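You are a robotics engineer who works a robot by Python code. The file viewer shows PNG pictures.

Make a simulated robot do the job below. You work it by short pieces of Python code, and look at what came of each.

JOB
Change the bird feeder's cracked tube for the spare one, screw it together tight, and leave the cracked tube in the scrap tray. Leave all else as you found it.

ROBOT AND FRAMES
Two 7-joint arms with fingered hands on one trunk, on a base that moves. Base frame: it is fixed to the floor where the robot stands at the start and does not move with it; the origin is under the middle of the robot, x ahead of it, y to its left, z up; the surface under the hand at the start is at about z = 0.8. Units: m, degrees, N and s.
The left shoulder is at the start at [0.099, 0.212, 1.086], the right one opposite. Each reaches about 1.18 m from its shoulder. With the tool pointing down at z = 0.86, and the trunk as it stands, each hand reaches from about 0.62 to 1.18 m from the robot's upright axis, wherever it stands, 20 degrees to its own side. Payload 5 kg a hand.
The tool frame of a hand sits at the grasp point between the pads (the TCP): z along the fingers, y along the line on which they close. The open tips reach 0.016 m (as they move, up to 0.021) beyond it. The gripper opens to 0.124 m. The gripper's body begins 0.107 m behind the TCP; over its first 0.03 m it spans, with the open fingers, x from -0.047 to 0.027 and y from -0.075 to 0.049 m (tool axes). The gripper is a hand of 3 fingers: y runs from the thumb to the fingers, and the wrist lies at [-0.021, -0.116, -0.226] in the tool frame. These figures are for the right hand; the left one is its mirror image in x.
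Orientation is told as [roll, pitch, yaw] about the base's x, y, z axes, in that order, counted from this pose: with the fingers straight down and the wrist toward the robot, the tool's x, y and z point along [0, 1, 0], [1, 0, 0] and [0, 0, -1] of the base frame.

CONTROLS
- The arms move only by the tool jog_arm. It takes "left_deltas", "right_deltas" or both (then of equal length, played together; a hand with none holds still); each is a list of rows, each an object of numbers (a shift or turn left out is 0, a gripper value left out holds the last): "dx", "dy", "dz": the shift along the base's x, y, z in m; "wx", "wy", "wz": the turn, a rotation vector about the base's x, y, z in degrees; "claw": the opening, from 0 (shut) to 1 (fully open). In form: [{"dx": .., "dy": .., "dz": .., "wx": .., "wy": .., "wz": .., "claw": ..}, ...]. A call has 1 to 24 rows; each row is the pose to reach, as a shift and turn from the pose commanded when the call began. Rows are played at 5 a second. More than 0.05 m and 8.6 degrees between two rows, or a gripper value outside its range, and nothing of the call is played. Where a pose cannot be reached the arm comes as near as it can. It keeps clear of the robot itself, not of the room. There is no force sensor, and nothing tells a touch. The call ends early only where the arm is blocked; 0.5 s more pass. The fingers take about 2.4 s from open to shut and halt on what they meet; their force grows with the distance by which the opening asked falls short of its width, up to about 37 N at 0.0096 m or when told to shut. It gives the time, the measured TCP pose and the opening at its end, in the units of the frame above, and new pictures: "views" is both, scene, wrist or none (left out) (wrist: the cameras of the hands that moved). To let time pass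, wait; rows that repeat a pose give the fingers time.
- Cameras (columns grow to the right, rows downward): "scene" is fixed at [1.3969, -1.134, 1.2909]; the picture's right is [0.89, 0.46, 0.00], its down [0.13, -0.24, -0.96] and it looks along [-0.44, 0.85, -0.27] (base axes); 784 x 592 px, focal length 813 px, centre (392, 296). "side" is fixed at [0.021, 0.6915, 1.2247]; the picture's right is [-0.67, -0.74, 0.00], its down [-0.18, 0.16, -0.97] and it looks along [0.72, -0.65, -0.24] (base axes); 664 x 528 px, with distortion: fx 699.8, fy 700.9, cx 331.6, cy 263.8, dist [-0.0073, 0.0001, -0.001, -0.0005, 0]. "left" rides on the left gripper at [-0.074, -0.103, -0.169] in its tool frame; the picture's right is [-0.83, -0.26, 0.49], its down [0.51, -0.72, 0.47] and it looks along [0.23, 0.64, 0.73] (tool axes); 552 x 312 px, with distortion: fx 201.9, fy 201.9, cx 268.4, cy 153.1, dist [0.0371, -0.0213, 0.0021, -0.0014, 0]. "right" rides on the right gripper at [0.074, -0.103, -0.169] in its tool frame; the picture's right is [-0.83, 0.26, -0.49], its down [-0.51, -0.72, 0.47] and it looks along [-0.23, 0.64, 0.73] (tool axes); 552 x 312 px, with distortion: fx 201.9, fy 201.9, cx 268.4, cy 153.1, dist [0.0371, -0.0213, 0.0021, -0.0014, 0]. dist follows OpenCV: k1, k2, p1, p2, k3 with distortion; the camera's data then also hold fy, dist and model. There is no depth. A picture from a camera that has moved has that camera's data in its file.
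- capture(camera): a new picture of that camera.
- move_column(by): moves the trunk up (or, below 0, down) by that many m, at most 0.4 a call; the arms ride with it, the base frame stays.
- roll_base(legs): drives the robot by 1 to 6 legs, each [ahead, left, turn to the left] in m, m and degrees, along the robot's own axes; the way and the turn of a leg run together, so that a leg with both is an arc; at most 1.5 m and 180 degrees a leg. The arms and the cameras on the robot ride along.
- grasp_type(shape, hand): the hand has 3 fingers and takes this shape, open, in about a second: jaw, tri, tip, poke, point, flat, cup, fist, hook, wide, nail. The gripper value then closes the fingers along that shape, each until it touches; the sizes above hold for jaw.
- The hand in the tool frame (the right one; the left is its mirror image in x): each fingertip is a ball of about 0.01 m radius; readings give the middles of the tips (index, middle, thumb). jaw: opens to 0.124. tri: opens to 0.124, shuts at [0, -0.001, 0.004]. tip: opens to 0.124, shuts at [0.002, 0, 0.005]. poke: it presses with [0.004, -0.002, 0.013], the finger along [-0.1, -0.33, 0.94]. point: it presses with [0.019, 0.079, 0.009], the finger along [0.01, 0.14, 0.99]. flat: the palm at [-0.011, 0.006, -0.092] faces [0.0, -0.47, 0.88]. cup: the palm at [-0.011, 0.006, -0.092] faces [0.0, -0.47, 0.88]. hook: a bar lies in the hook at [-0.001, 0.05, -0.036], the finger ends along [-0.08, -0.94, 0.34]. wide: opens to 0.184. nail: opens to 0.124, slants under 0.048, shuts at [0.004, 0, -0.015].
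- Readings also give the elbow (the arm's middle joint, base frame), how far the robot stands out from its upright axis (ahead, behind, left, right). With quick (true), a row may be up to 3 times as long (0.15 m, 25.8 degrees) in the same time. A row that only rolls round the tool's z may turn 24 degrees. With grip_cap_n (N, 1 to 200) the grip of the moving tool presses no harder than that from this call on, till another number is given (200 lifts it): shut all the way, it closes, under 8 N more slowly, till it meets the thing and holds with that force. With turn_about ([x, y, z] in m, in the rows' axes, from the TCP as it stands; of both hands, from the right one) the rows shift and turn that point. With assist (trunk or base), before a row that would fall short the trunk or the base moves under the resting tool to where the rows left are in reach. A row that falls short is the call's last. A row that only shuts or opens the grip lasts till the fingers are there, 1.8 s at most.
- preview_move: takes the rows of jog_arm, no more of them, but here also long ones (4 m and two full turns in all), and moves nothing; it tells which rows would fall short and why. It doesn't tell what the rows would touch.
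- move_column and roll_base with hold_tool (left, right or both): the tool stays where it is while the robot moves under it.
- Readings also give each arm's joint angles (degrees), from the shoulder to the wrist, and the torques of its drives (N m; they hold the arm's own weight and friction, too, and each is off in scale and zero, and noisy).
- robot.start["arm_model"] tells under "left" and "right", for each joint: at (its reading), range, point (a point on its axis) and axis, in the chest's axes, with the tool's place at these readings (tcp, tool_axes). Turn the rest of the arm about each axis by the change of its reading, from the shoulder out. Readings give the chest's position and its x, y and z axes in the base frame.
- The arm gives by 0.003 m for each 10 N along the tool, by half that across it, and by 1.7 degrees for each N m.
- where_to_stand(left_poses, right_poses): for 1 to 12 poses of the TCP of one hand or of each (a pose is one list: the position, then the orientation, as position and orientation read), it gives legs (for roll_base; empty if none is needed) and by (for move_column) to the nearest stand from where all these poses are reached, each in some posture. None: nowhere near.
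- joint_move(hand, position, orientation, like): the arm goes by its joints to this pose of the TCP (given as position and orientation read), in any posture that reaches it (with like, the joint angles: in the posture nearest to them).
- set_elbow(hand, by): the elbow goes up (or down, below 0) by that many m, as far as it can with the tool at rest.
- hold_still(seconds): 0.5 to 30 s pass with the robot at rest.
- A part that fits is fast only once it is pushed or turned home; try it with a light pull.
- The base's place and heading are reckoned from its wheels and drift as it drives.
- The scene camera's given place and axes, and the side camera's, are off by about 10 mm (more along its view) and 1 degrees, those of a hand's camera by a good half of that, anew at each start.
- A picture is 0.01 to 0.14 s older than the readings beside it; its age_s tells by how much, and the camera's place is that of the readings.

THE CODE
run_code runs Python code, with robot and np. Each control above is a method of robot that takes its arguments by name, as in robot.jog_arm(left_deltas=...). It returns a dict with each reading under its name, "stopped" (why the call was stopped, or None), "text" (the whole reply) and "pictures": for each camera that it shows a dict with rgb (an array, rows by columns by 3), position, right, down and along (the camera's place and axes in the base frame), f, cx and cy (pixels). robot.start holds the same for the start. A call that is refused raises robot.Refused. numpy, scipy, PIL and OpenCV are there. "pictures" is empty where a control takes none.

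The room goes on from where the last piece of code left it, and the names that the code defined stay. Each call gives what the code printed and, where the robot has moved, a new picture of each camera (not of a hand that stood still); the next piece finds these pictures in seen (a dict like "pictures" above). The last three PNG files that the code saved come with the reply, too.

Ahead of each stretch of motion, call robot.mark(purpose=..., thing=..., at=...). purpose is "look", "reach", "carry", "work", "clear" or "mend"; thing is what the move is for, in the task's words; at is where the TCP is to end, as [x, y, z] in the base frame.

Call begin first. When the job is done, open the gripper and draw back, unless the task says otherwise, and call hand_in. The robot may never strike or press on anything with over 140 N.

Request:
begin()

```text
The code runs in /workdir/runs/start0.
time_s: 0.0
left_position: [0.5193, 0.4987, 1.1293]
left_orientation: [-0.1, 0.0, 0.1]
left_grip_width: 0.1238
left_shape: jaw
left_fingertips: [[-0.0096, 0.0712, 0.0041], [0.0158, 0.0705, 0.0044], [-0.0001, -0.071, 0.0019]]
left_joint angles: [38.7, 83.0, 42.7, 122.0, 89.3, -99.8, 27.6]
left_joint torques: [12.2, 33.62, 17.91, -3.03, -0.93, 1.35, -0.4]
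left_elbow: [0.1264, 0.6915, 1.0507]
right_position: [0.7003, -0.0723, 1.1557]
right_orientation: [0.1, 0.0, 0.0]
right_grip_width: 0.1236
right_shape: jaw
right_fingertips: [[0.0084, 0.0707, 0.0037], [-0.0161, 0.0711, 0.005], [0.0005, -0.0721, 0.0017]]
right_joint angles: [126.8, 31.9, -51.1, 111.2, 65.5, -115.2, 63.1]
right_joint torques: [44.41, 2.15, 11.7, -4.37, -0.68, 0.49, -0.29]
right_elbow: [0.5199, -0.4421, 1.1149]
trunk travel left (down, up): [-0.275, 0.288]
robot x, y, heading: [0.0021, 0.0009, -0.2]
stands out: [0.796, 0.297, 0.771, 0.533]
chest position: [0.0826, 0.0009, 1.0983]
chest axes: [[0.8074, 0.0, -0.59], [0.0, 1.0, 0.0], [0.59, 0.0, 0.8074]]
at 0 s; pictures: scene, right, left, side
```

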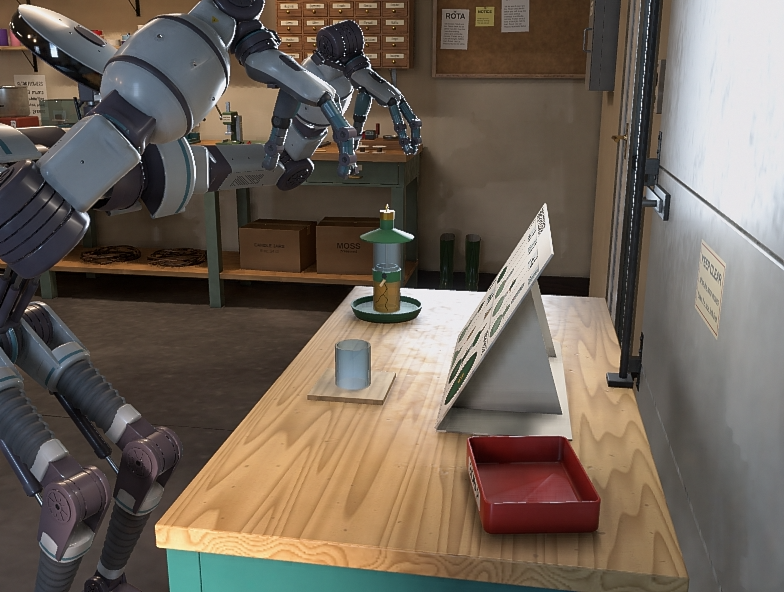

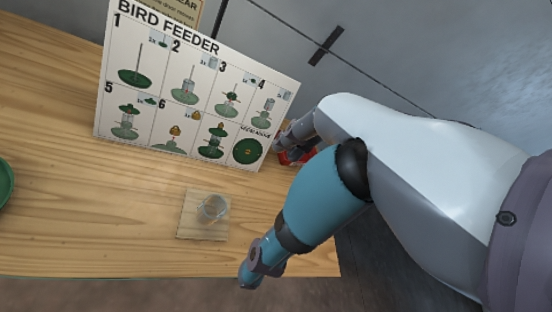

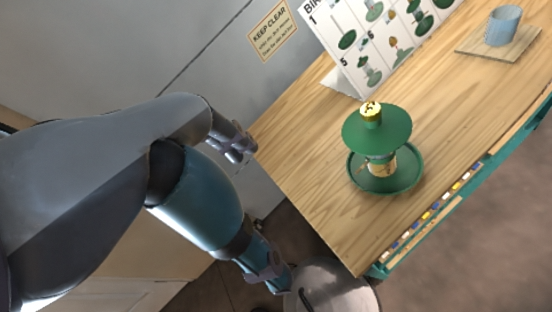

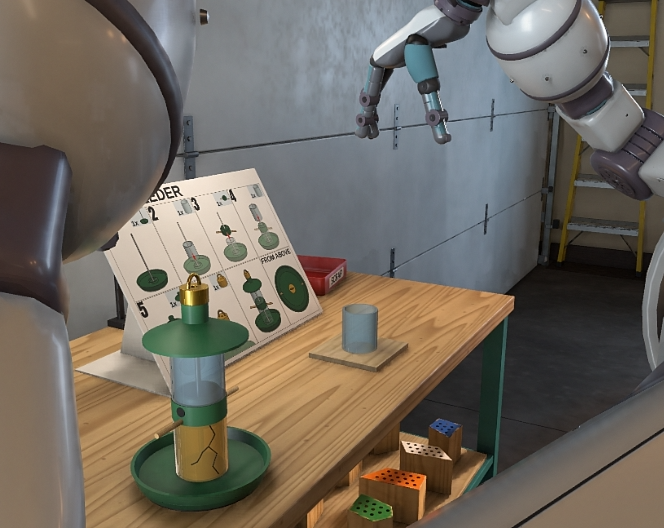

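```python
from PIL import Image
import cv2, json
print(robot.start.keys())
for k,v in robot.start['pictures'].items():
    print(k,{a:(b if a!='rgb' else b.shape) for a,b in v.items()})
print(robot.start['arm_model'])
P0=robot.start['pictures']
def crop(p,box,s,name):
    im=Image.fromarray(p['rgb'] if isinstance(p,dict) else p).crop(box)
    im=im.resize((int(im.width*s),int(im.height*s)),Image.BICUBIC); im.save(name)
crop(P0['right'],(80,0,320,180),5,'a.png')
crop(P0['side'],(90,160,340,520),3.4,'b.png')
crop(P0['scene'],(290,190,450,410),5,'c.png')
```

```text
dict_keys(['stopped', 'text', 'time_s', 'left_position', 'left_orientation', 'left_grip_width', 'left_shape', 'left_fingertips', 'left_joint angles', 'left_joint torques', 'left_elbow', 'right_position', 'right_orientation', 'right_grip_width', 'right_shape', 'right_fingertips', 'right_joint angles', 'right_joint torques', 'right_elbow', 'trunk travel left (down, up)', 'robot x, y, heading', 'stands out', 'chest position', 'chest axes', 'pictures', 'arm_model'])
scene {'position': array([ 1.3969, -1.134 ,  1.2909]), 'right': array([0.8877, 0.4605, 0.    ]), 'down': array([ 0.1263, -0.2435, -0.9616]), 'along': array([-0.4428,  0.8536, -0.2743]), 'f': 813.3, 'cx': 392.0, 'cy': 296.0, 'age_s': 0.1, 'rgb': (592, 784, 3)}
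right {'position': array([0.5981, 0.0019, 1.3236]), 'right': array([ 0.2608, -0.8305,  0.4921]), 'down': array([-0.7223, -0.5062, -0.4713]), 'along': array([ 0.6406, -0.2326, -0.7319]), 'f': 201.9, 'cx': 268.4, 'cy': 153.1, 'fy': 201.9, 'dist': array([ 0.0371, -0.0213,  0.0021, -0.0014,  0.    ]), 'model': 'radial', 'age_s': 0.084, 'rgb': (312, 552, 3)}
left {'position': array([0.4153, 0.4246, 1.299 ]), 'right': array([-0.2618, -0.8303, -0.492 ]), 'down': array([-0.7219,  0.5068, -0.4711]), 'along': array([ 0.6405,  0.2319, -0.7321]), 'f': 201.9, 'cx': 268.4, 'cy': 153.1, 'fy': 201.9, 'dist': array([ 0.0371, -0.0213,  0.0021, -0.0014,  0.    ]), 'model': 'radial', 'age_s': 0.101, 'rgb': (312, 552, 3)}
side {'position': array([0.021 , 0.6915, 1.2247]), 'right': array([-0.6693, -0.743 ,  0.    ]), 'down': array([-0.1784,  0.1607, -0.9707]), 'along': array([ 0.7212, -0.6497, -0.2401]), 'f': 699.8, 'cx': 331.6, 'cy': 263.8, 'fy': 700.9, 'dist': array([-0.0073,  0.0001, -0.001 , -0.0005,  0.    ]), 'model': 'radial', 'age_s': 0.1, 'rgb': (528, 664, 3)}
{'left': {'at': [38.68, 83.01, 42.66, 122.03, 89.31, -99.8, 27.59], 'range': [[-66.0, 170.0], [-23.0, 147.0], [-147.0, 147.0], [2.0, 144.0], [-164.0, 164.0], [-115.0, 115.0], [-172.0, 172.0]], 'point': [[0.02, 0.1279, 0.0], [0.02, 0.2117, 0.0], [0.0309, 0.3542, -0.0136], [0.0619, 0.6895, -0.0101], [0.0799, 0.6568, 0.1309], [0.1069, 0.5197, 0.3967], [0.1595, 0.5197, 0.3807]], 'axis': [[0.0, -1.0, 0.0], [0.7806, 0.0, 0.625], [-0.076, -0.9926, 0.095], [0.9852, -0.0895, -0.1463], [-0.09, 0.4565, -0.8852], [-0.1342, -0.8862, -0.4434], [-0.9571, 0.0, 0.2897]], 'slides': [False, False, False, False, False, False, False], 'tcp': [0.3334, 0.4984, 0.2829], 'tool_axes': [[0.0, 1.0, 0.0], [0.8073, 0.0, 0.5901], [0.5901, 0.0, -0.8073]]}, 'right':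 {'at': [126.82, 31.93, -51.15, 111.16, 65.55, -115.17, 63.12], 'range': [[-66.0, 170.0], [-23.0, 147.0], [-147.0, 147.0], [2.0, 144.0], [-164.0, 164.0], [-115.0, 115.0], [-172.0, 172.0]], 'point': [[0.02, -0.128, 0.0], [0.02, -0.2117, 0.0], [0.1175, -0.2876, 0.073], [0.3434, -0.441, 0.2702], [0.3248, -0.3361, 0.3697], [0.2382, -0.0937, 0.5244], [0.2908, -0.0937, 0.5084]], 'axis': [[0.0, -1.0, 0.0], [0.5993, 0.0, -0.8005], [0.6794, -0.5289, 0.5086], [-0.7323, -0.5324, 0.4246], [-0.2883, 0.8072, 0.515], [0.2584, -0.4523, 0.8536], [0.9571, 0.0, -0.2898]], 'slides': [False, False, False, False, False, False, False], 'tcp': [0.4647, -0.0723, 0.4106], 'tool_axes': [[0.0001, 1.0, 0.0001], [0.8074, -0.0001, 0.59], [0.59, 0.0001, -0.8074]]}}
at 0 s; pictures: a.png, b.png, c.png
```

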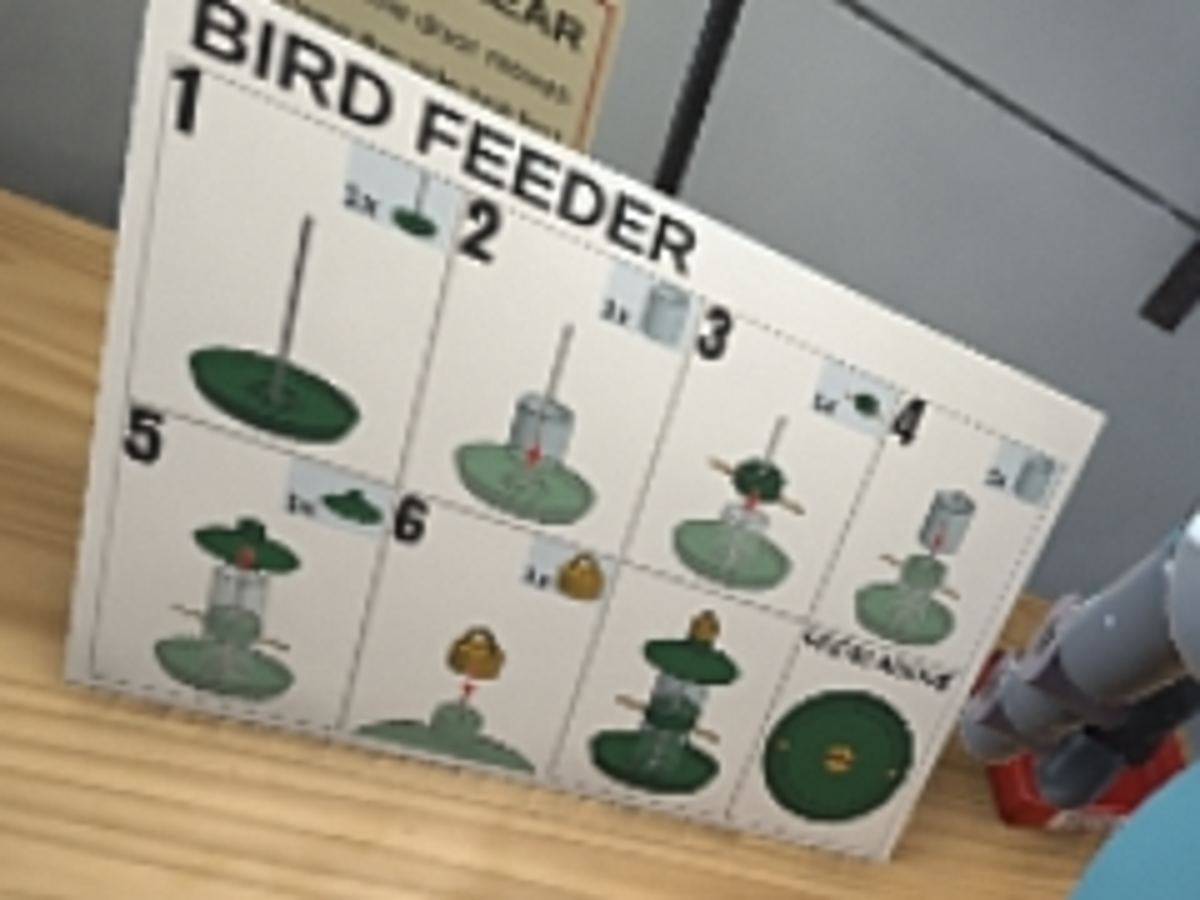

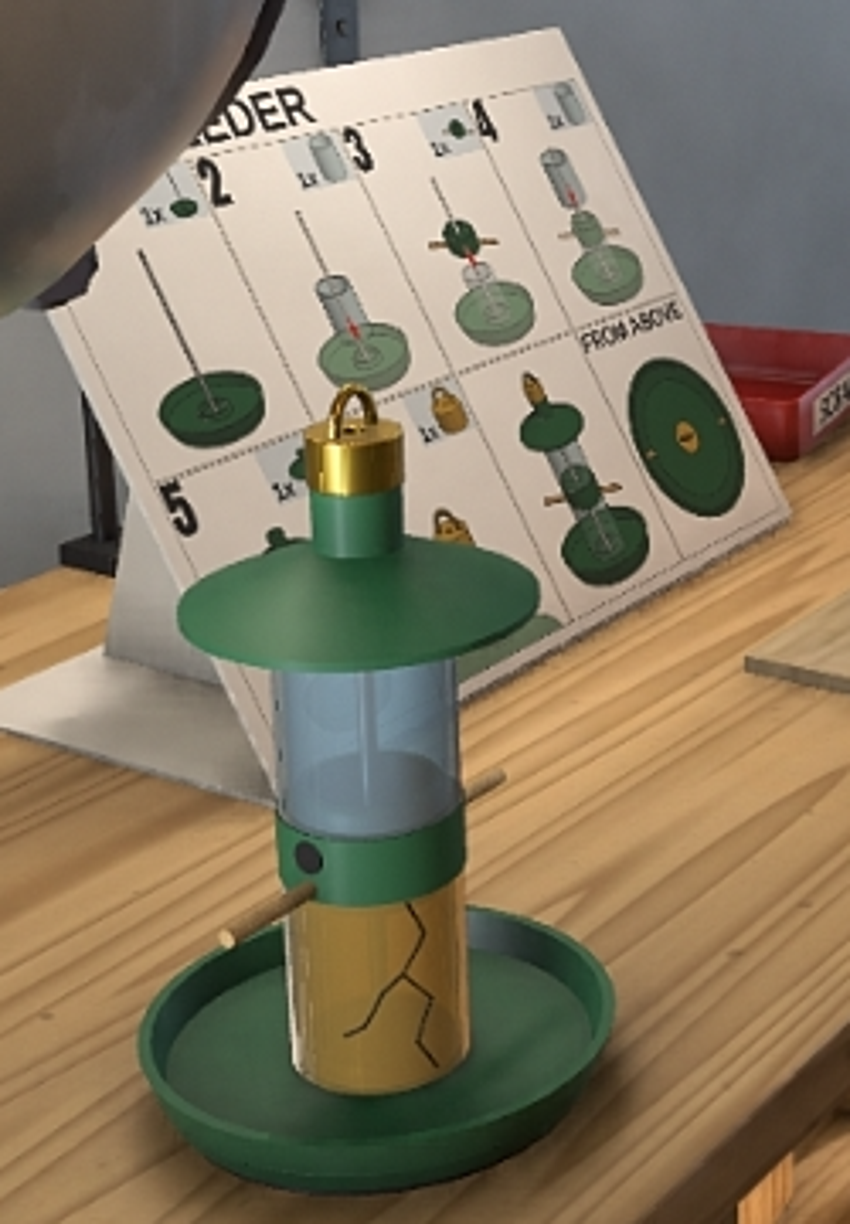

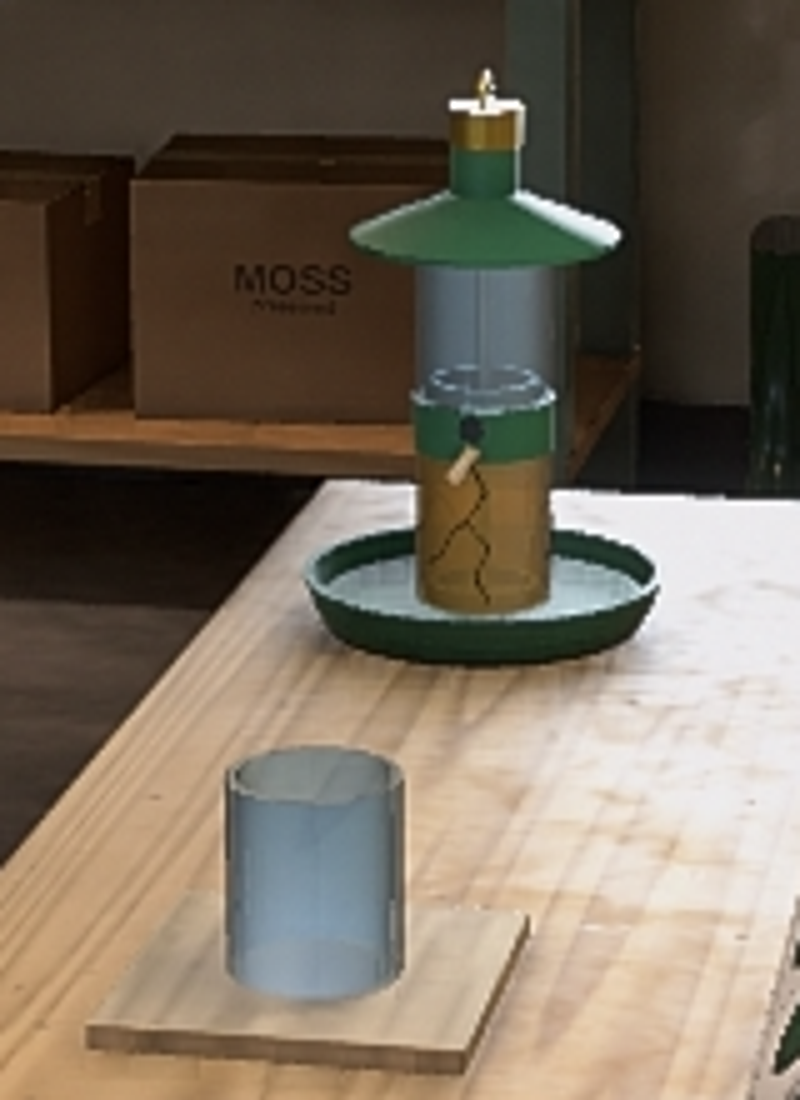

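```python
from scipy.spatial.transform import Rotation as Rot
from scipy.optimize import least_squares
def cap(c,n=1):
    ps=[robot.capture(camera=c)['pictures'][c] for i in range(n)]
    p=dict(ps[-1]); p['rgb']=np.mean([q['rgb'].astype(float) for q in ps],0).round().astype(np.uint8); return p
def KD(p):
    K=np.array([[p['f'],0,p['cx']],[0,p.get('fy',p['f']),p['cy']],[0,0,1.]]); D=np.array(p.get('dist',np.zeros(5)),float); return K,D
def RM(p): return np.array([p['right'],p['down'],p['along']],float)
def ray(p,u,v):
    K,D=KD(p); x=cv2.undistortPoints(np.array([[[u,v]]],float),K,D)[0,0]
    d=RM(p).T@np.array([x[0],x[1],1]); return np.array(p['position'],float),d/np.linalg.norm(d)
def proj(p,X):
    K,D=KD(p); X=np.atleast_2d(np.array(X,float)); Xc=(X-p['position'])@RM(p).T
    uv,_=cv2.projectPoints(Xc,np.zeros(3),np.zeros(3),K,D); return uv[:,0,:]
def onz(p,u,v,z):
    o,d=ray(p,u,v); return o+d*(z-o[2])/d[2]
def tri(obs):
    A=np.zeros((3,3));b=np.zeros(3)
    for p,u,v in obs:
        o,d=ray(p,u,v); M=np.eye(3)-np.outer(d,d); A+=M;b+=M@o
    X=np.linalg.solve(A,b)
    return X,[ (proj(p,X)[0]-[u,v]).round(1) for p,u,v in obs]
def gcrop(p,box,s,name,step=10,pts=None,lines=None):
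    from PIL import ImageDraw
    a=p['rgb'] if isinstance(p,dict) else p
    im=Image.fromarray(a).crop(box); im=im.resize((int(im.width*s),int(im.height*s)),Image.BICUBIC)
    d=ImageDraw.Draw(im)
    f=lambda u,v:((u+0.5-box[0])*s,(v+0.5-box[1])*s)
    if step:
        for u in range((box[0]//step+1)*step,box[2],step):
            x=f(u,0)[0]; d.line([x,0,x,8],fill=(255,255,0)); d.text((x-8,9),str(u),fill=(255,255,0))
        for v in range((box[1]//step+1)*step,box[3],step):
            y=f(0,v)[1]; d.line([0,y,8,y],fill=(255,255,0)); d.text((10,y-5),str(v),fill=(255,255,0))
    if pts is not None:
        for u,v in pts:
            x,y=f(u,v); d.ellipse([x-2,y-2,x+2,y+2],fill=(255,0,255))
    if lines is not None:
        for L in lines:
            d.line([f(u,v) for u,v in L],fill=(255,0,255),width=1)
    if name: im.save(name)
    return im
A0={c:cap(c,6) for c in ['scene','side','left','right']}
print(robot.capture(camera='side')['time_s'])
gcrop(A0['side'],(120,265,280,520),4.5,'a.png')
gcrop(A0['scene'],(340,195,430,330),8,'b.png')
gcrop(A0['left'],(320,80,450,210),8,'c.png')
```

```text
Traceback (most recent call last):
  File "code2", line 44, in <module>
    print(robot.capture(camera='side')['time_s'])
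          ~~~~~~~~~~~~~~~~~~~~~~~~~~~~^^^^^^^^^^
KeyError: 'time_s'
at 0 s; pictures: none, as the robot has not moved
```

```python
print(robot.capture(camera='side').keys())
gcrop(A0['side'],(120,265,280,520),4.5,'a.png')
gcrop(A0['scene'],(340,195,430,330),8,'b.png')
gcrop(A0['left'],(320,80,450,210),8,'c.png')
```

```text
dict_keys(['stopped', 'text', 'taken', 'pictures'])
at 0 s; pictures: a.png, b.png, c.png
```

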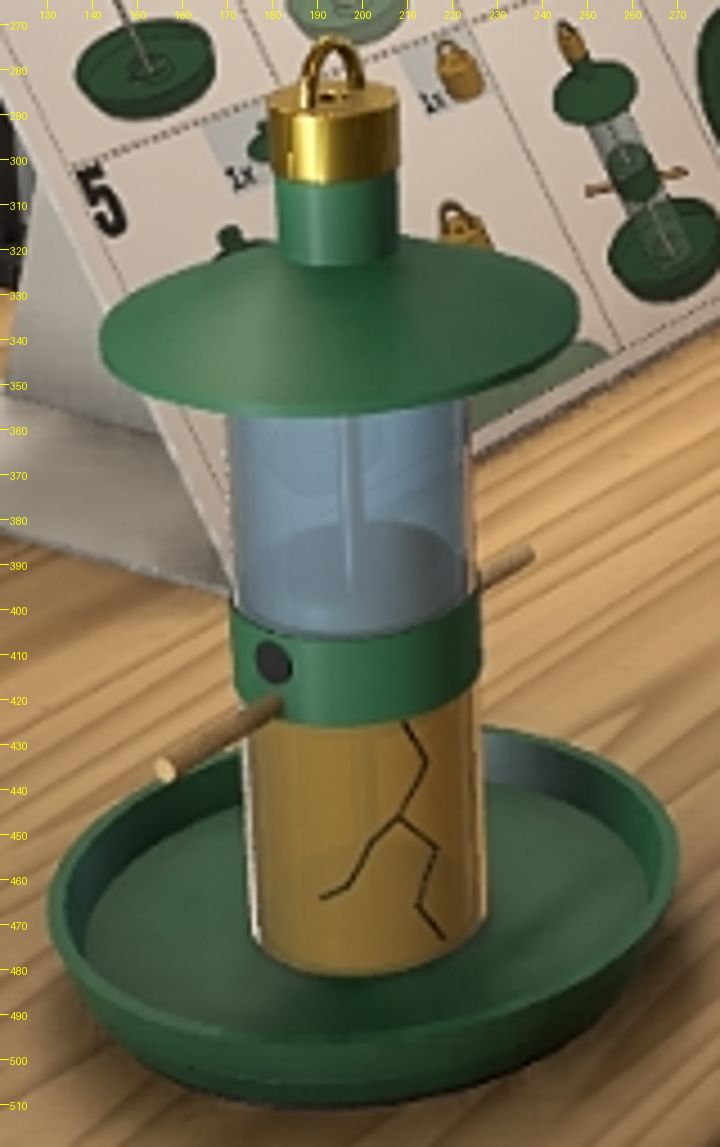

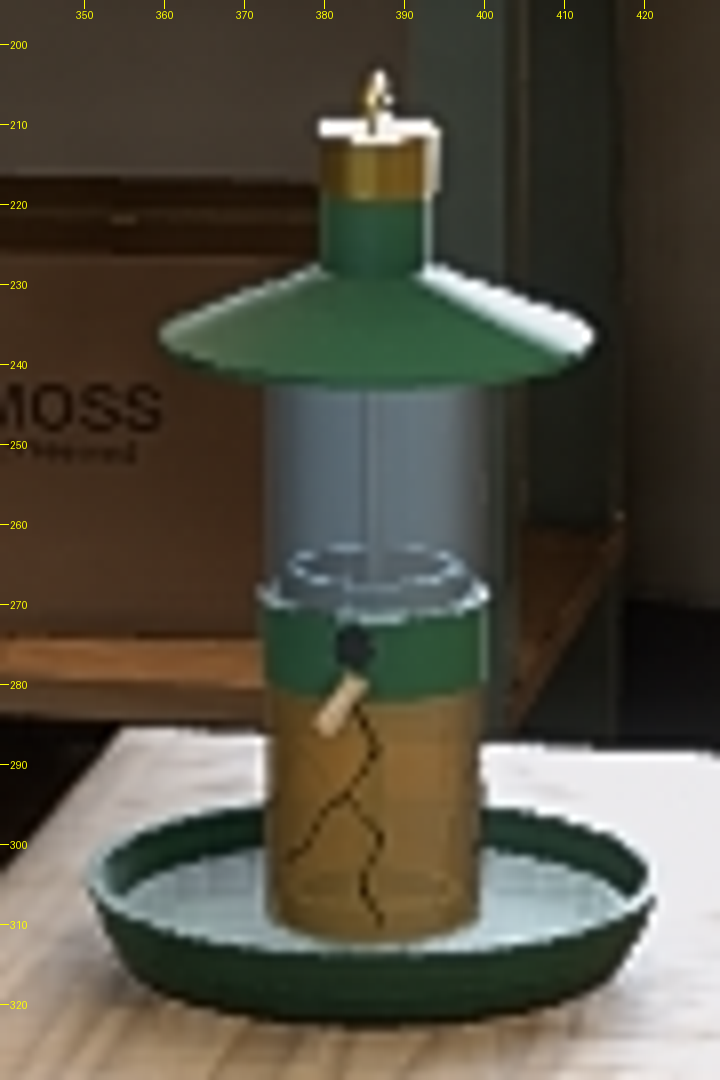

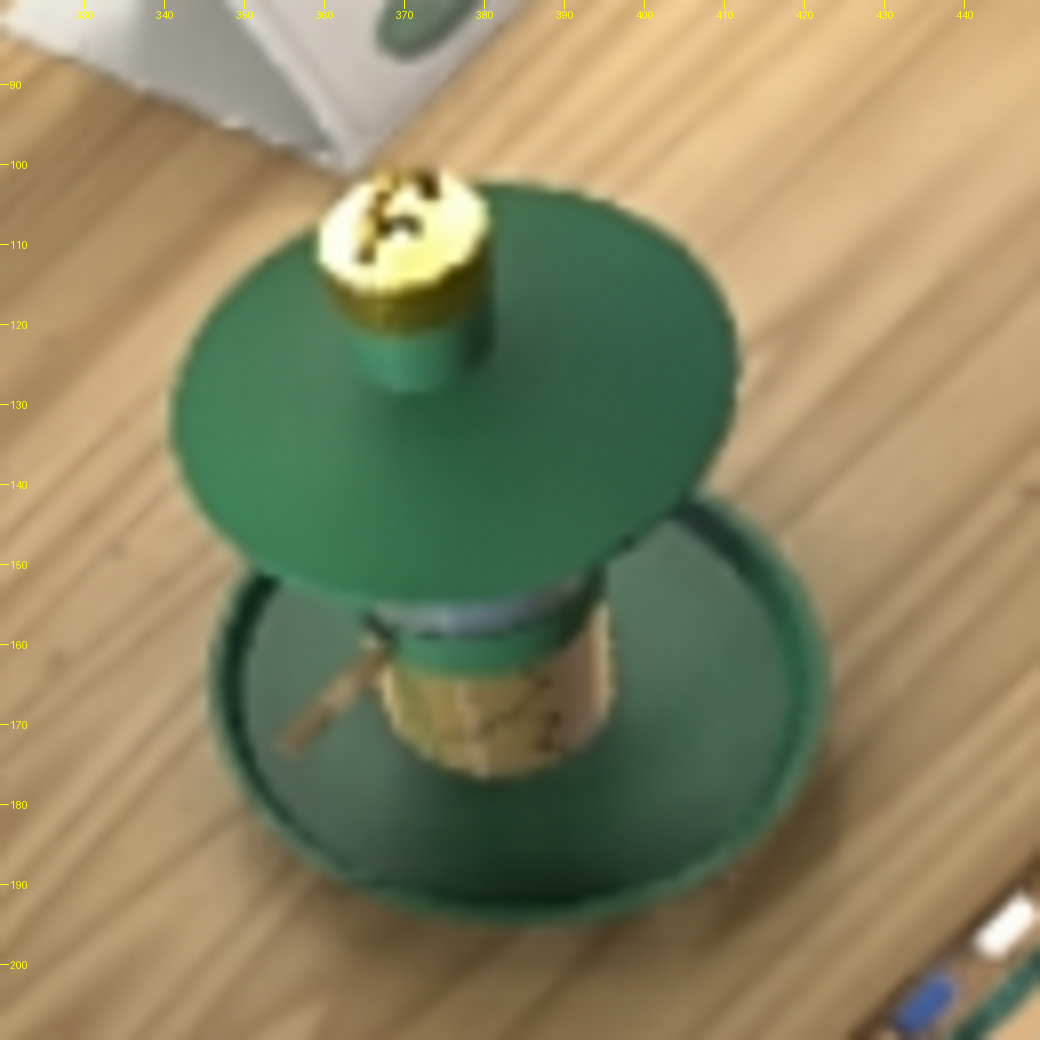

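```python
S,D,L,R=A0['scene'],A0['side'],A0['left'],A0['right']
print('nut top',tri([(S,386.5,210.5),(D,193.5,286.5),(L,369.8,108.3)]))
print('nut top SD',tri([(S,386.5,210.5),(D,193.5,286.5)]))
print('nut top LD',tri([(L,369.8,108.3),(D,193.5,286.5)]))
print('perch end',tri([(D,156,435.5),(L,355.5,172.5)]))
print('perch end2',tri([(D,237,387.5),(S,380.3,285.3)]))
gcrop(D,(290,230,530,400),4.5,'a.png')
gcrop(S,(290,320,620,550),3.5,'b.png',20)
gcrop(R,(150,130,350,290),5.5,'c.png')
```

```text
nut top (array([0.63448874, 0.32573343, 1.0143156 ]), [array([ 3.3, -5.5]), array([ 5.1, 11.8]), array([ 1.3, -1.4])])
nut top SD (array([0.63948631, 0.31921069, 1.01456195]), [array([ 3.9, -5. ]), array([7.9, 9.4])])
nut top LD (array([0.62156395, 0.33617258, 1.03159792]), [array([-1.6,  0.1]), array([2.2, 0.2])])
perch end (array([0.60590365, 0.39544726, 0.89256197]), [array([2.8, 0.2]), array([-1.5, -0.1])])
perch end2 (array([0.66413987, 0.25017455, 0.87403873]), [array([8.7, 6.1]), array([ 5.1, -3.7])])
at 0 s; pictures: a.png, b.png, c.png
```

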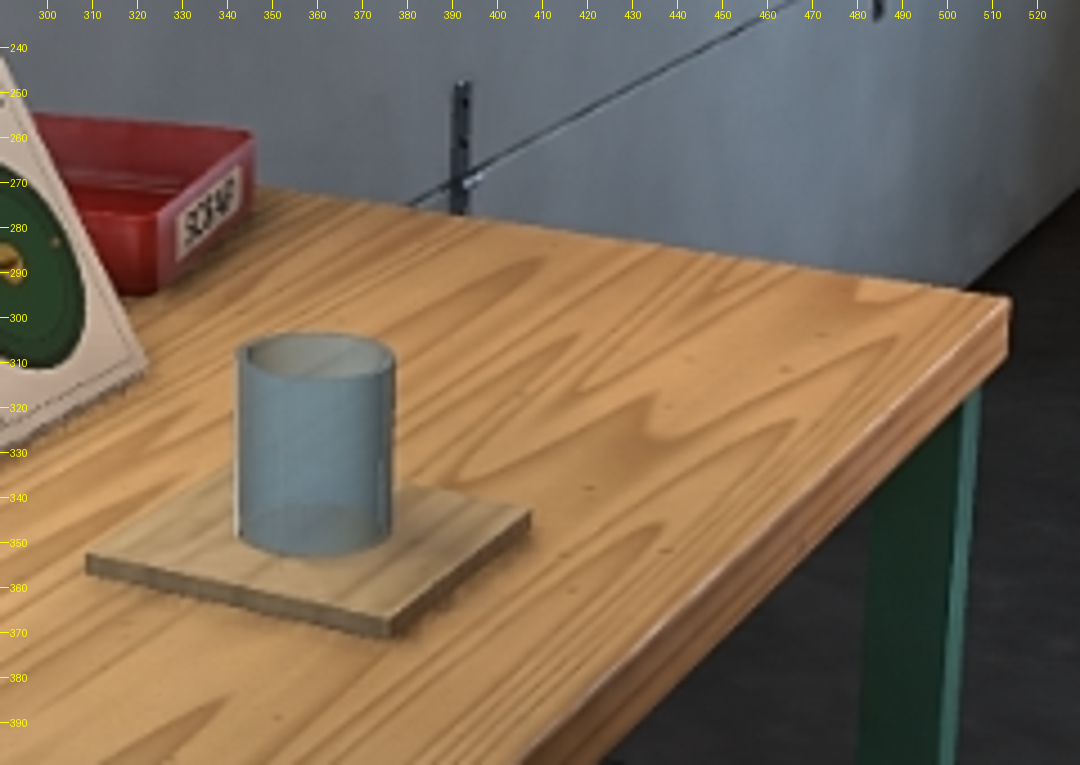

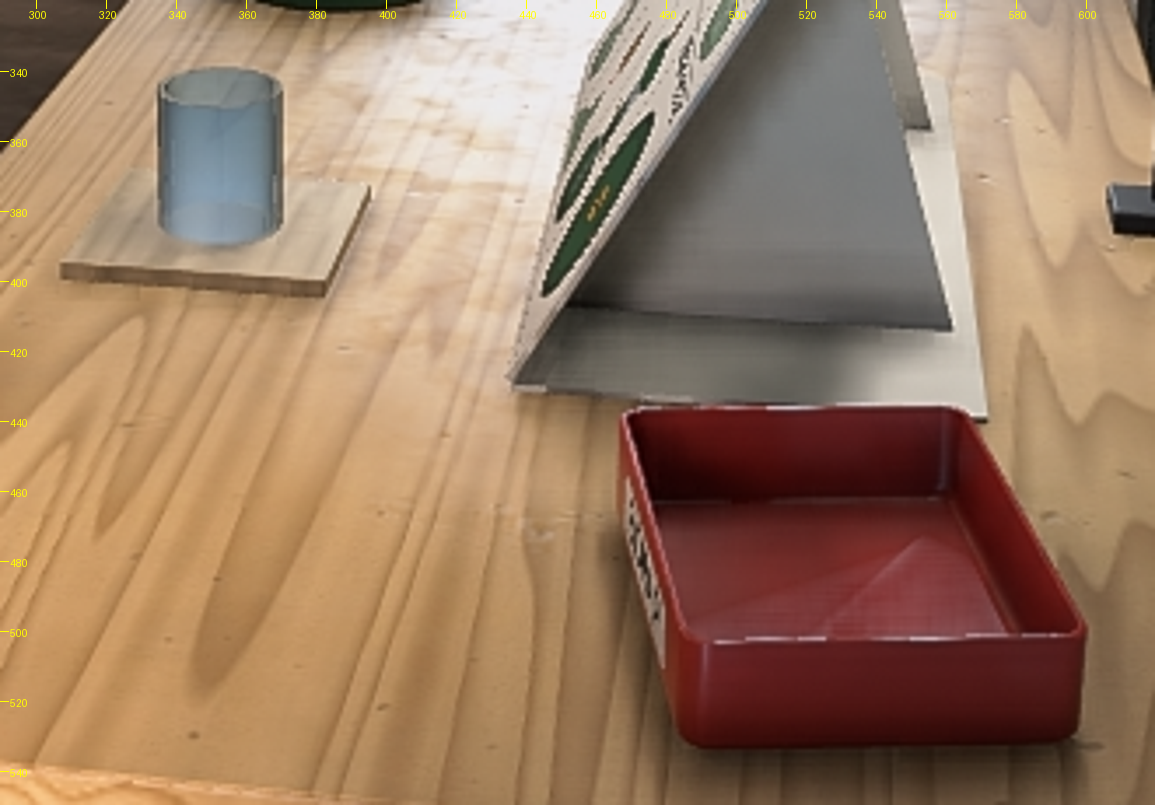

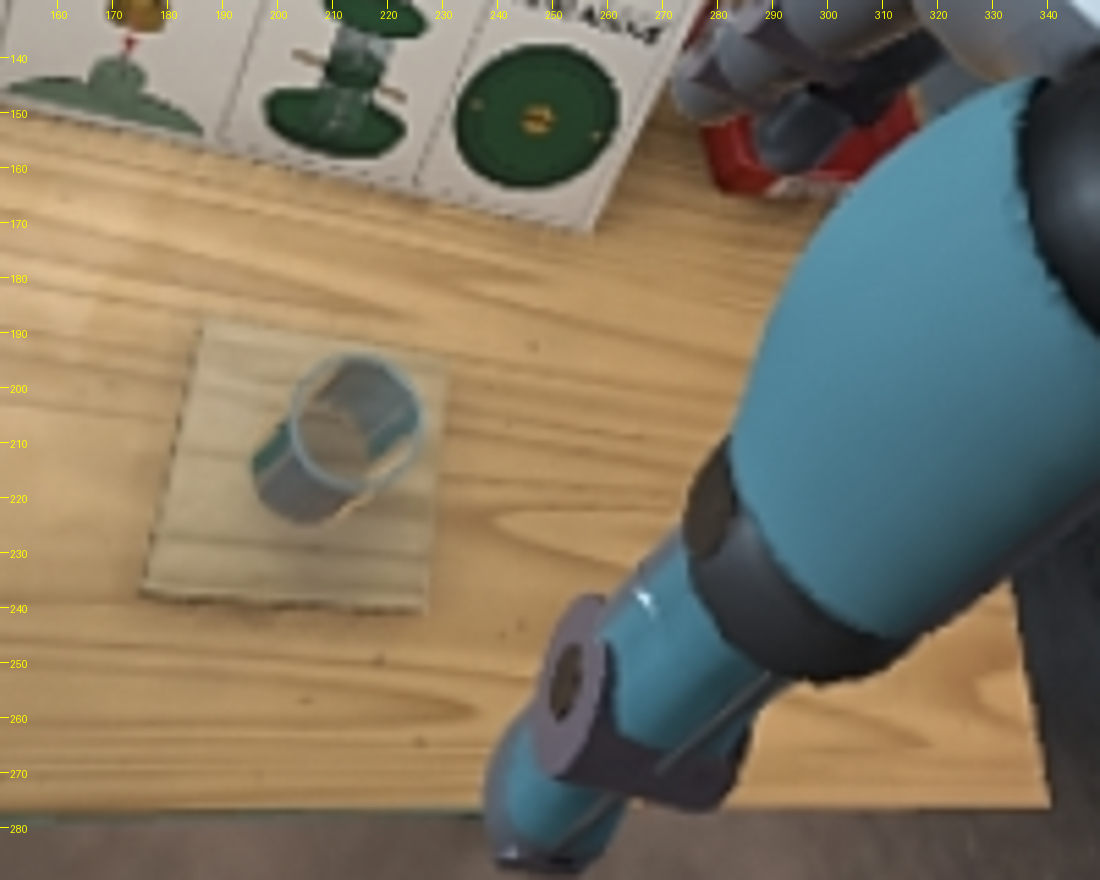

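```python
def Rt(rpy):
    B=np.array([[0,1,0],[1,0,0],[0,0,-1.]]).T
    return Rot.from_euler('xyz',rpy,degrees=True).as_matrix()@B
def tips(st,h):
    return np.array(st[h+'_position'])+np.array(st[h+'_fingertips'])@Rt(st[h+'_orientation']).T
st=robot.start
T=np.vstack([tips(st,'left'),tips(st,'right')])
print(T)
gcrop(S,(250,110,440,200),6,'a.png',pts=proj(S,T))
gcrop(D,(345,80,470,160),8,'b.png',pts=proj(D,T))
gcrop(L,(290,0,552,130),4.5,'c.png')
```

```text
[[ 0.59051666  0.48921714  1.12521676]
 [ 0.58977233  0.51461532  1.12487243]
 [ 0.44830029  0.49847277  1.12740018]
 [ 0.771      -0.06389356  1.15201467]
 [ 0.7714     -0.08839125  1.15067191]
 [ 0.6282     -0.07179703  1.15400088]]
at 0 s; pictures: a.png, b.png, c.png
```

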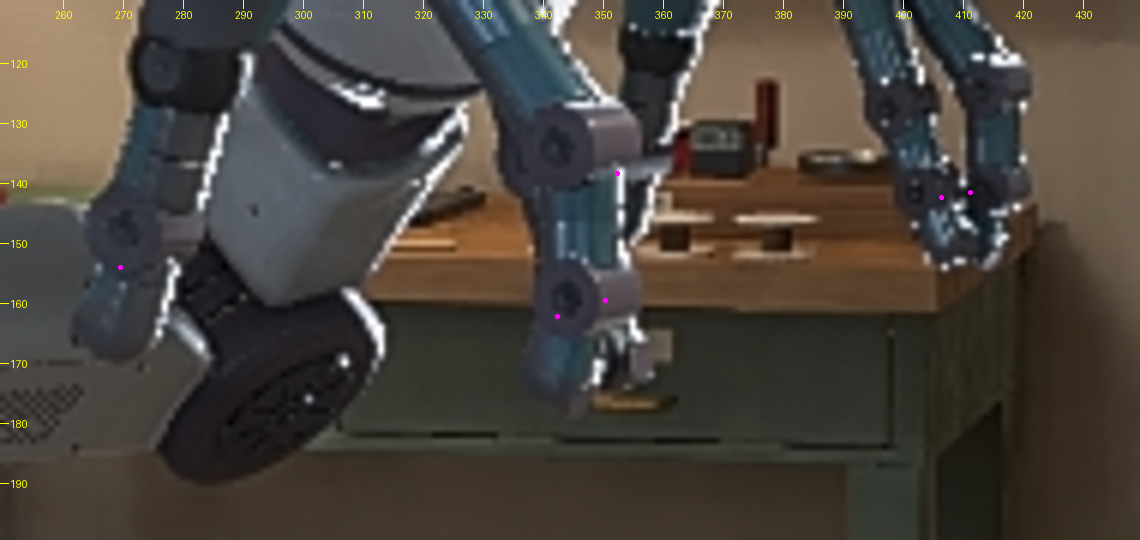

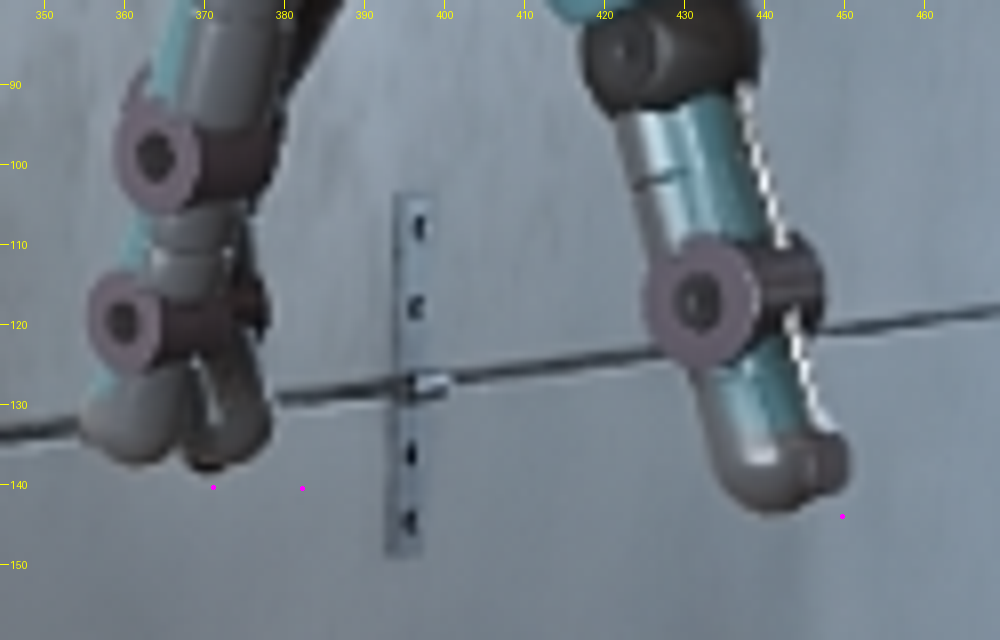

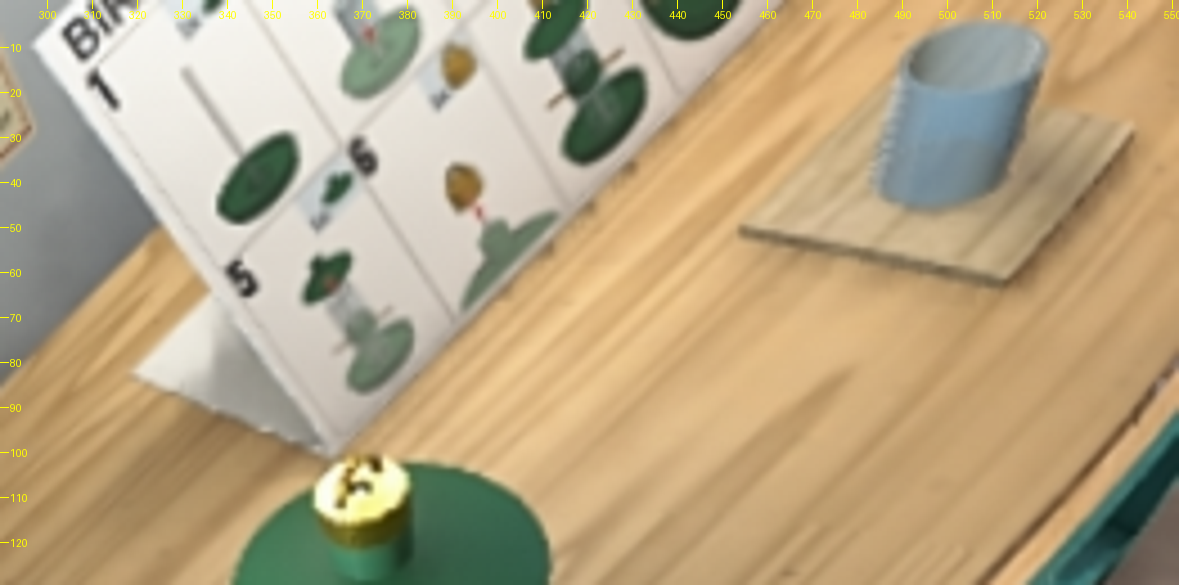

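```python
def multi(items,name,s=8,r=20,cols=4):
    ims=[gcrop(p,(int(u)-r,int(v)-r,int(u)+r,int(v)+r),s,None,10,pts=[(u,v)]) for p,u,v in items]
    w=2*r*s; n=len(ims); o=Image.new('RGB',(w*min(n,cols),w*((n+cols-1)//cols)))
    for i,im in enumerate(ims): o.paste(im,((i%cols)*w,(i//cols)*w))
    o.save(name)
multi([(S,155,525),(S,354.5,285.7),(L,358,278),(R,93,136),(R,301,83),(D,254.5,168),(S,546,204),(S,553,252),(L,362,101),(S,435,427),(D,74,369),(L,320,82)],'a.png')
gcrop(L,(230,60,552,312),3.7,'b.png',20)
gcrop(S,(420,190,600,450),4.2,'c.png',20)
```

```text
at 0 s; pictures: a.png, b.png, c.png
```

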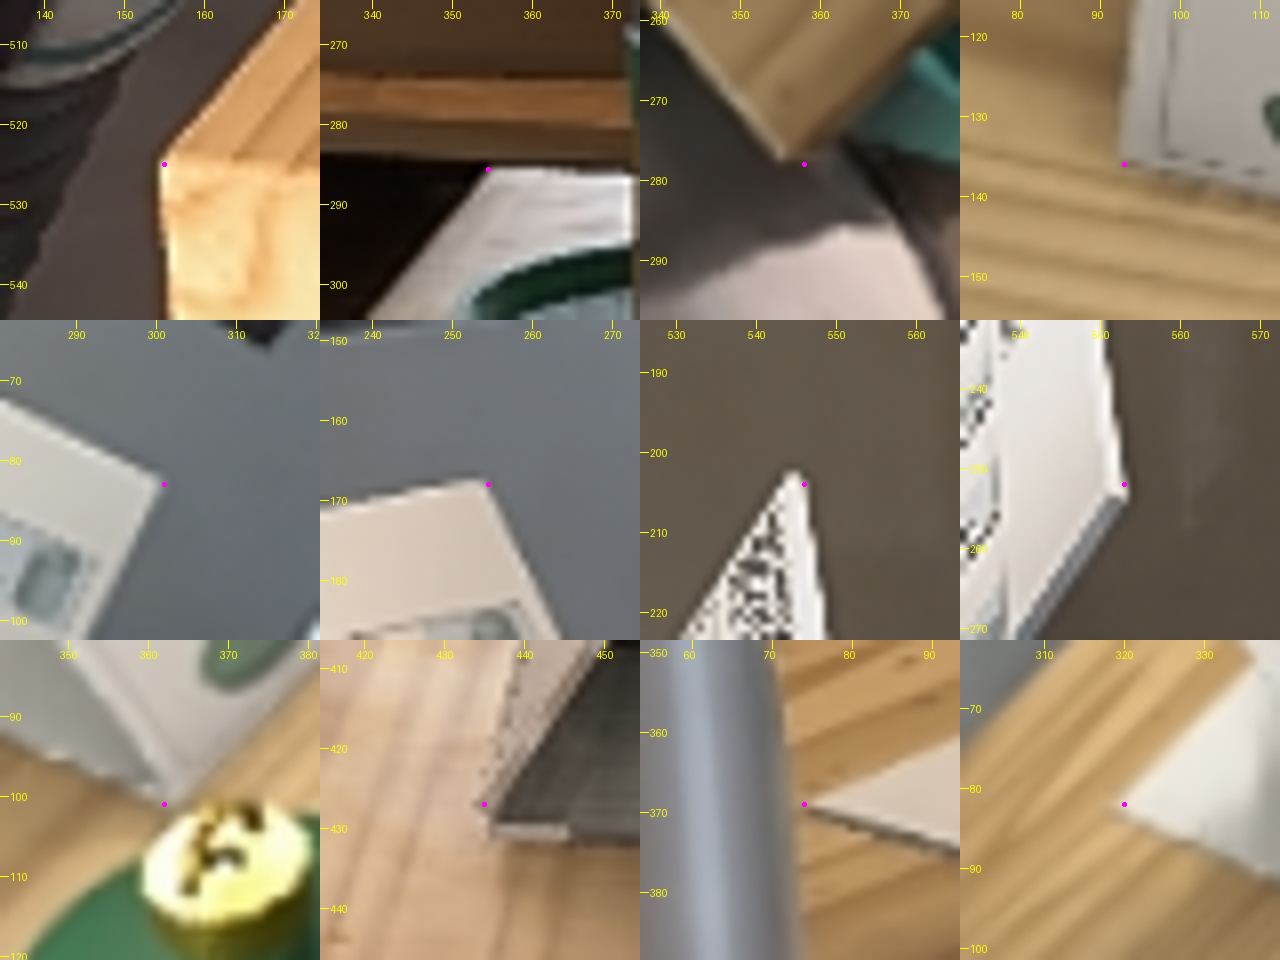

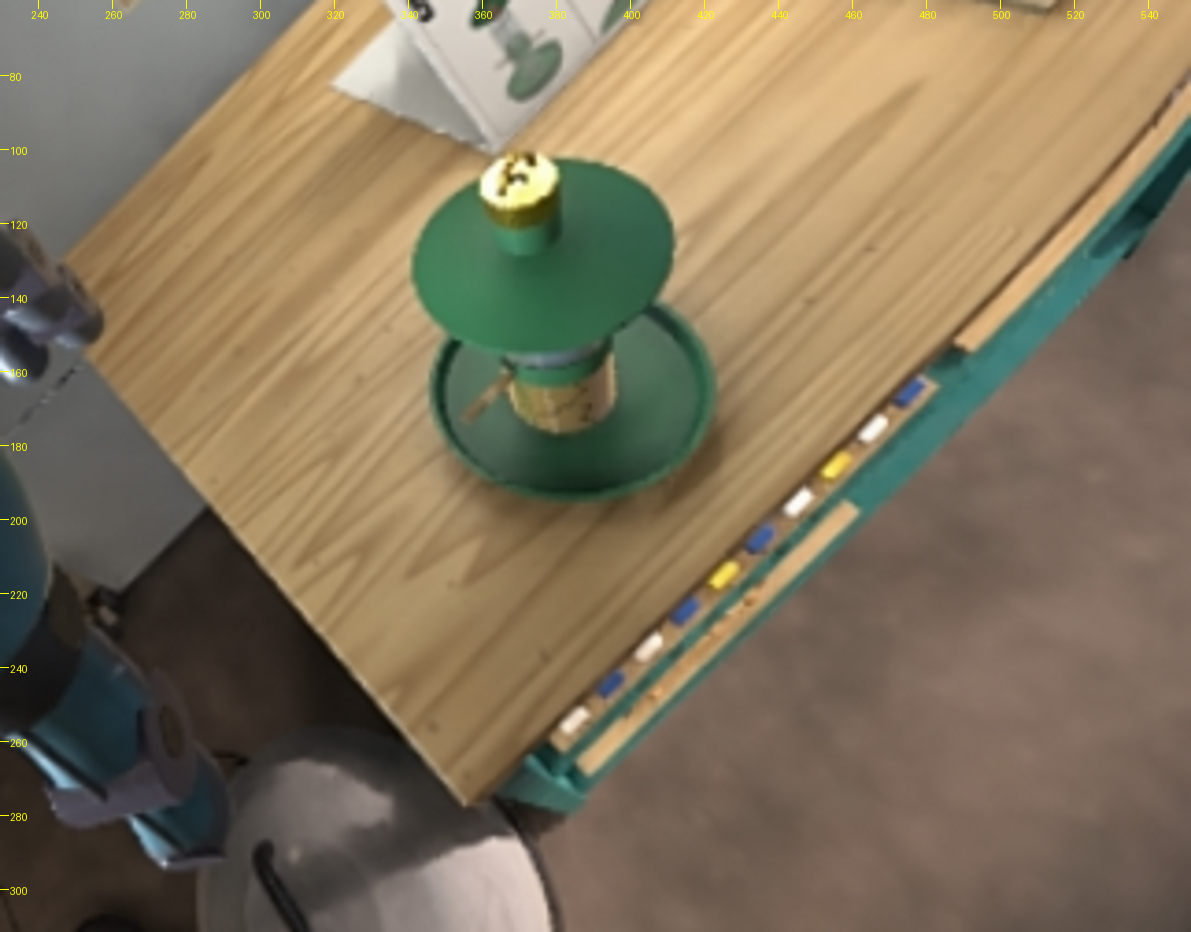

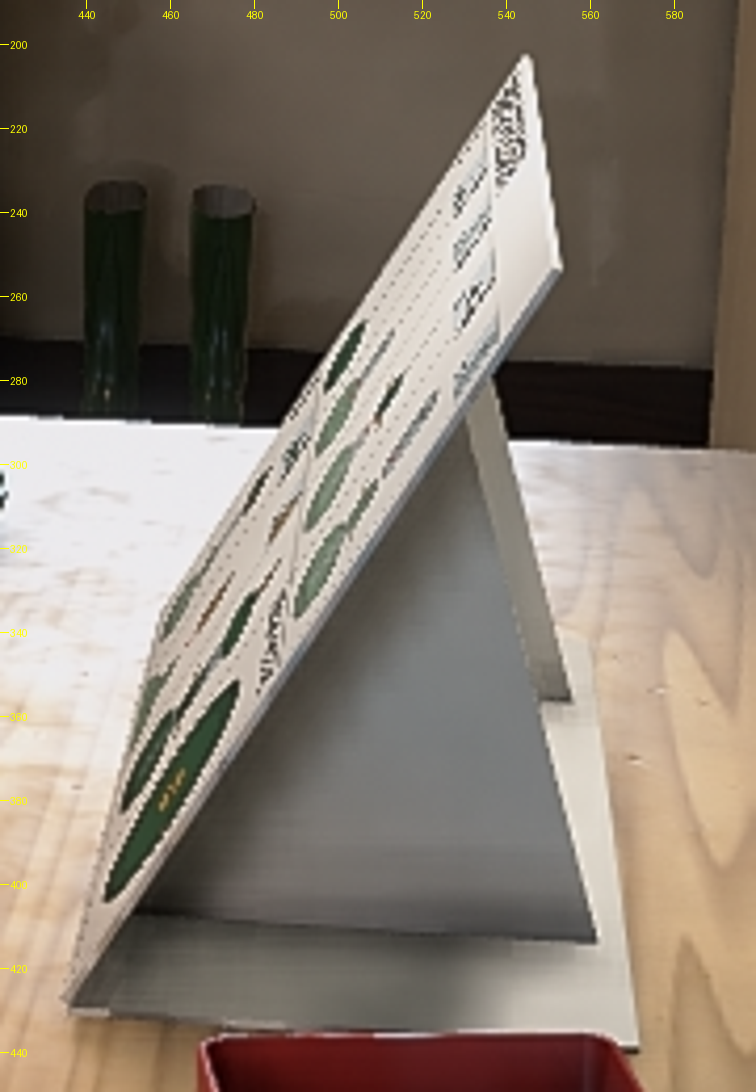

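```python
CAMS=['scene','side','left','right']
def corr(p,c):
    # c: rotvec(3, rad) in camera axes, shift(3) in camera axes
    M=RM(p); q=dict(p); M2=Rot.from_rotvec(c[:3]).as_matrix()@M
    q['right'],q['down'],q['along']=M2; q['position']=np.array(p['position'])+M.T@c[3:]; return q
raw={'S':(A0['scene'],'scene'),'D':(A0['side'],'side'),'L':(A0['left'],'left'),'R':(A0['right'],'right')}
LM={
'B1':[('D',407,343),('S',307.3,395),('R',227,239.8),('L',541.3,27.3)],
'B2':[('D',375.5,367),('R',175.5,237),('S',327.5,368),('L',512.5,61)],
'B3':[('D',308.7,352.7),('R',186.5,188),('S',395.3,372.5),('L',454,50)],
'B4':[('S',382.3,400),('R',231,195)],
'T1':[('D',513.7,295.5),('S',154.6,524.3),('R',340.5,276.2)],
'T2':[('S',354.3,285.5),('L',355.3,277.3)],
'SBR':[('D',322.5,311),('R',257,171),('S',434.7,427)],
'SBL':[('L',363,100.5),('R',92.5,135.7)],
'STR':[('D',254.2,167.4),('R',300.7,82.6),('S',551.8,252.8)],
'STL':[('S',544.2,202.3),('L',297,9.5)],
'SF':[('D',73.8,369),('L',318.8,82.5)],
'NT':[('S',386.3,210.6),('D',193.5,286.3),('L',369.8,108.3)],
'P1':[('D',156,435.5),('L',355.5,172.5)],
'P2':[('D',237,387.5),('S',380.3,285.3)],
'TT':[('D',359.7,308.5),('S',352.3,344.3),('R',214.3,206.3),('L',506,12.5)],
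'FA':[('D',291.3,287.8),('R',247.3,151.3),('S',460.2,377.3)],
}
KN=[('D',T[3],360.8,131.8),('D',T[4],372.5,132.3),('D',T[5],440.5,137.3),('S',T[5],268.5,163),('S',T[4],343,171.3),('S',T[0],407.5,149.5),('S',T[1],412,149)]
ZG=[['B1','B2','B3','B4'],['T1','T2']]
def BA(verbose=True,extra=None):
    names=list(LM); X0=np.array([tri([(raw[c][0],u,v) for c,u,v in LM[n]])[0] for n in names])
    def res(x,detail=False):
        C={c:x[6*i:6*i+6] for i,c in enumerate(CAMS)}; X=dict(zip(names,x[24:].reshape(-1,3)))
        Q={k:corr(p,C[c]) for k,(p,c) in raw.items()}
        r=[];lab=[]
        for n in names:
            for c,u,v in LM[n]: r+=list((proj(Q[c],X[n])[0]-[u,v])/0.5); lab+=[(n,c)]*2
        for c,P,u,v in KN: r+=list((proj(Q[c],P)[0]-[u,v])/0.8); lab+=[('kn',c)]*2
        if detail: return r,lab,C,X
        for g in ZG:
            for n in g[1:]: r.append((X[n][2]-X[g[0]][2])/0.0005)
        for c in CAMS:
            k=1 if c in('scene','side') else 0.55
            r+=list(C[c][:3]/np.radians(0.7*k))+list(C[c][3:]/(np.array([.007,.007,.012])*k))
        if extra: r+=extra(Q,X)
        return np.array(r)
    s=least_squares(res,np.r_[np.zeros(24),X0.ravel()],loss='soft_l1',x_scale=0.01)
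    r,lab,C,X=res(s.x,True)
    if verbose:
        for c in CAMS: print(c,np.degrees(C[c][:3]).round(2),(C[c][3:]*1000).round(1))
        for n in names: print(n,X[n].round(4))
        print([(lab[i],round(r[i]*.5,1),round(r[i+1]*.5,1)) for i in range(0,len(r),2) if abs(r[i])+abs(r[i+1])>1.5])
    return C,X
CC,XX=BA()
def fix(p,c): return corr(p,CC[c])
S,D,L,R=[fix(A0[c],c) for c in CAMS]
gcrop(L,(190,100,310,312),5,'a.png',pts=proj(L,T[:3]))
gcrop(R,(220,100,340,312),5,'b.png',pts=proj(R,T[3:]))
```

```text
scene [-0.29  0.11  0.16] [ 2.4 -8.6  5. ]
side [ 0.62 -0.74  0.14] [1.6 1.  1.7]
left [-0.02 -0.23 -0.22] [ 4.6 -1.  -3.7]
right [ 0.28 -0.25 -0.5 ] [ 3.7 -1.  -7. ]
B1 [ 0.7348 -0.1423  0.8076]
B2 [ 0.6986 -0.0286  0.8078]
B3 [0.8103 0.008  0.8075]
B4 [ 0.8469 -0.1055  0.8076]
T1 [ 0.7793 -0.5252  0.7994]
T2 [0.4493 0.4946 0.7994]
SBR [ 0.9576 -0.1538  0.8059]
SBL [0.827  0.2474 0.8023]
STR [ 1.1   -0.107  1.066]
STL [0.9638 0.2961 1.0654]
SF [1.0047 0.3079 0.8032]
NT [0.6261 0.3235 1.0192]
P1 [0.6065 0.3862 0.88  ]
P2 [0.6472 0.2589 0.8795]
TT [ 0.7719 -0.0669  0.8741]
FA [ 0.9679 -0.0877  0.8611]
[(('B2', 'S'), np.float64(-0.9), np.float64(0.2)), (('B3', 'R'), np.float64(-0.1), np.float64(-0.6)), (('SBR', 'R'), np.float64(-0.3), np.float64(1.1)), (('kn', 'D'), np.float64(-0.2), np.float64(-0.9)), (('kn', 'S'), np.float64(0.8), np.float64(-0.0))]
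at 0 s; pictures: a.png, b.png
```

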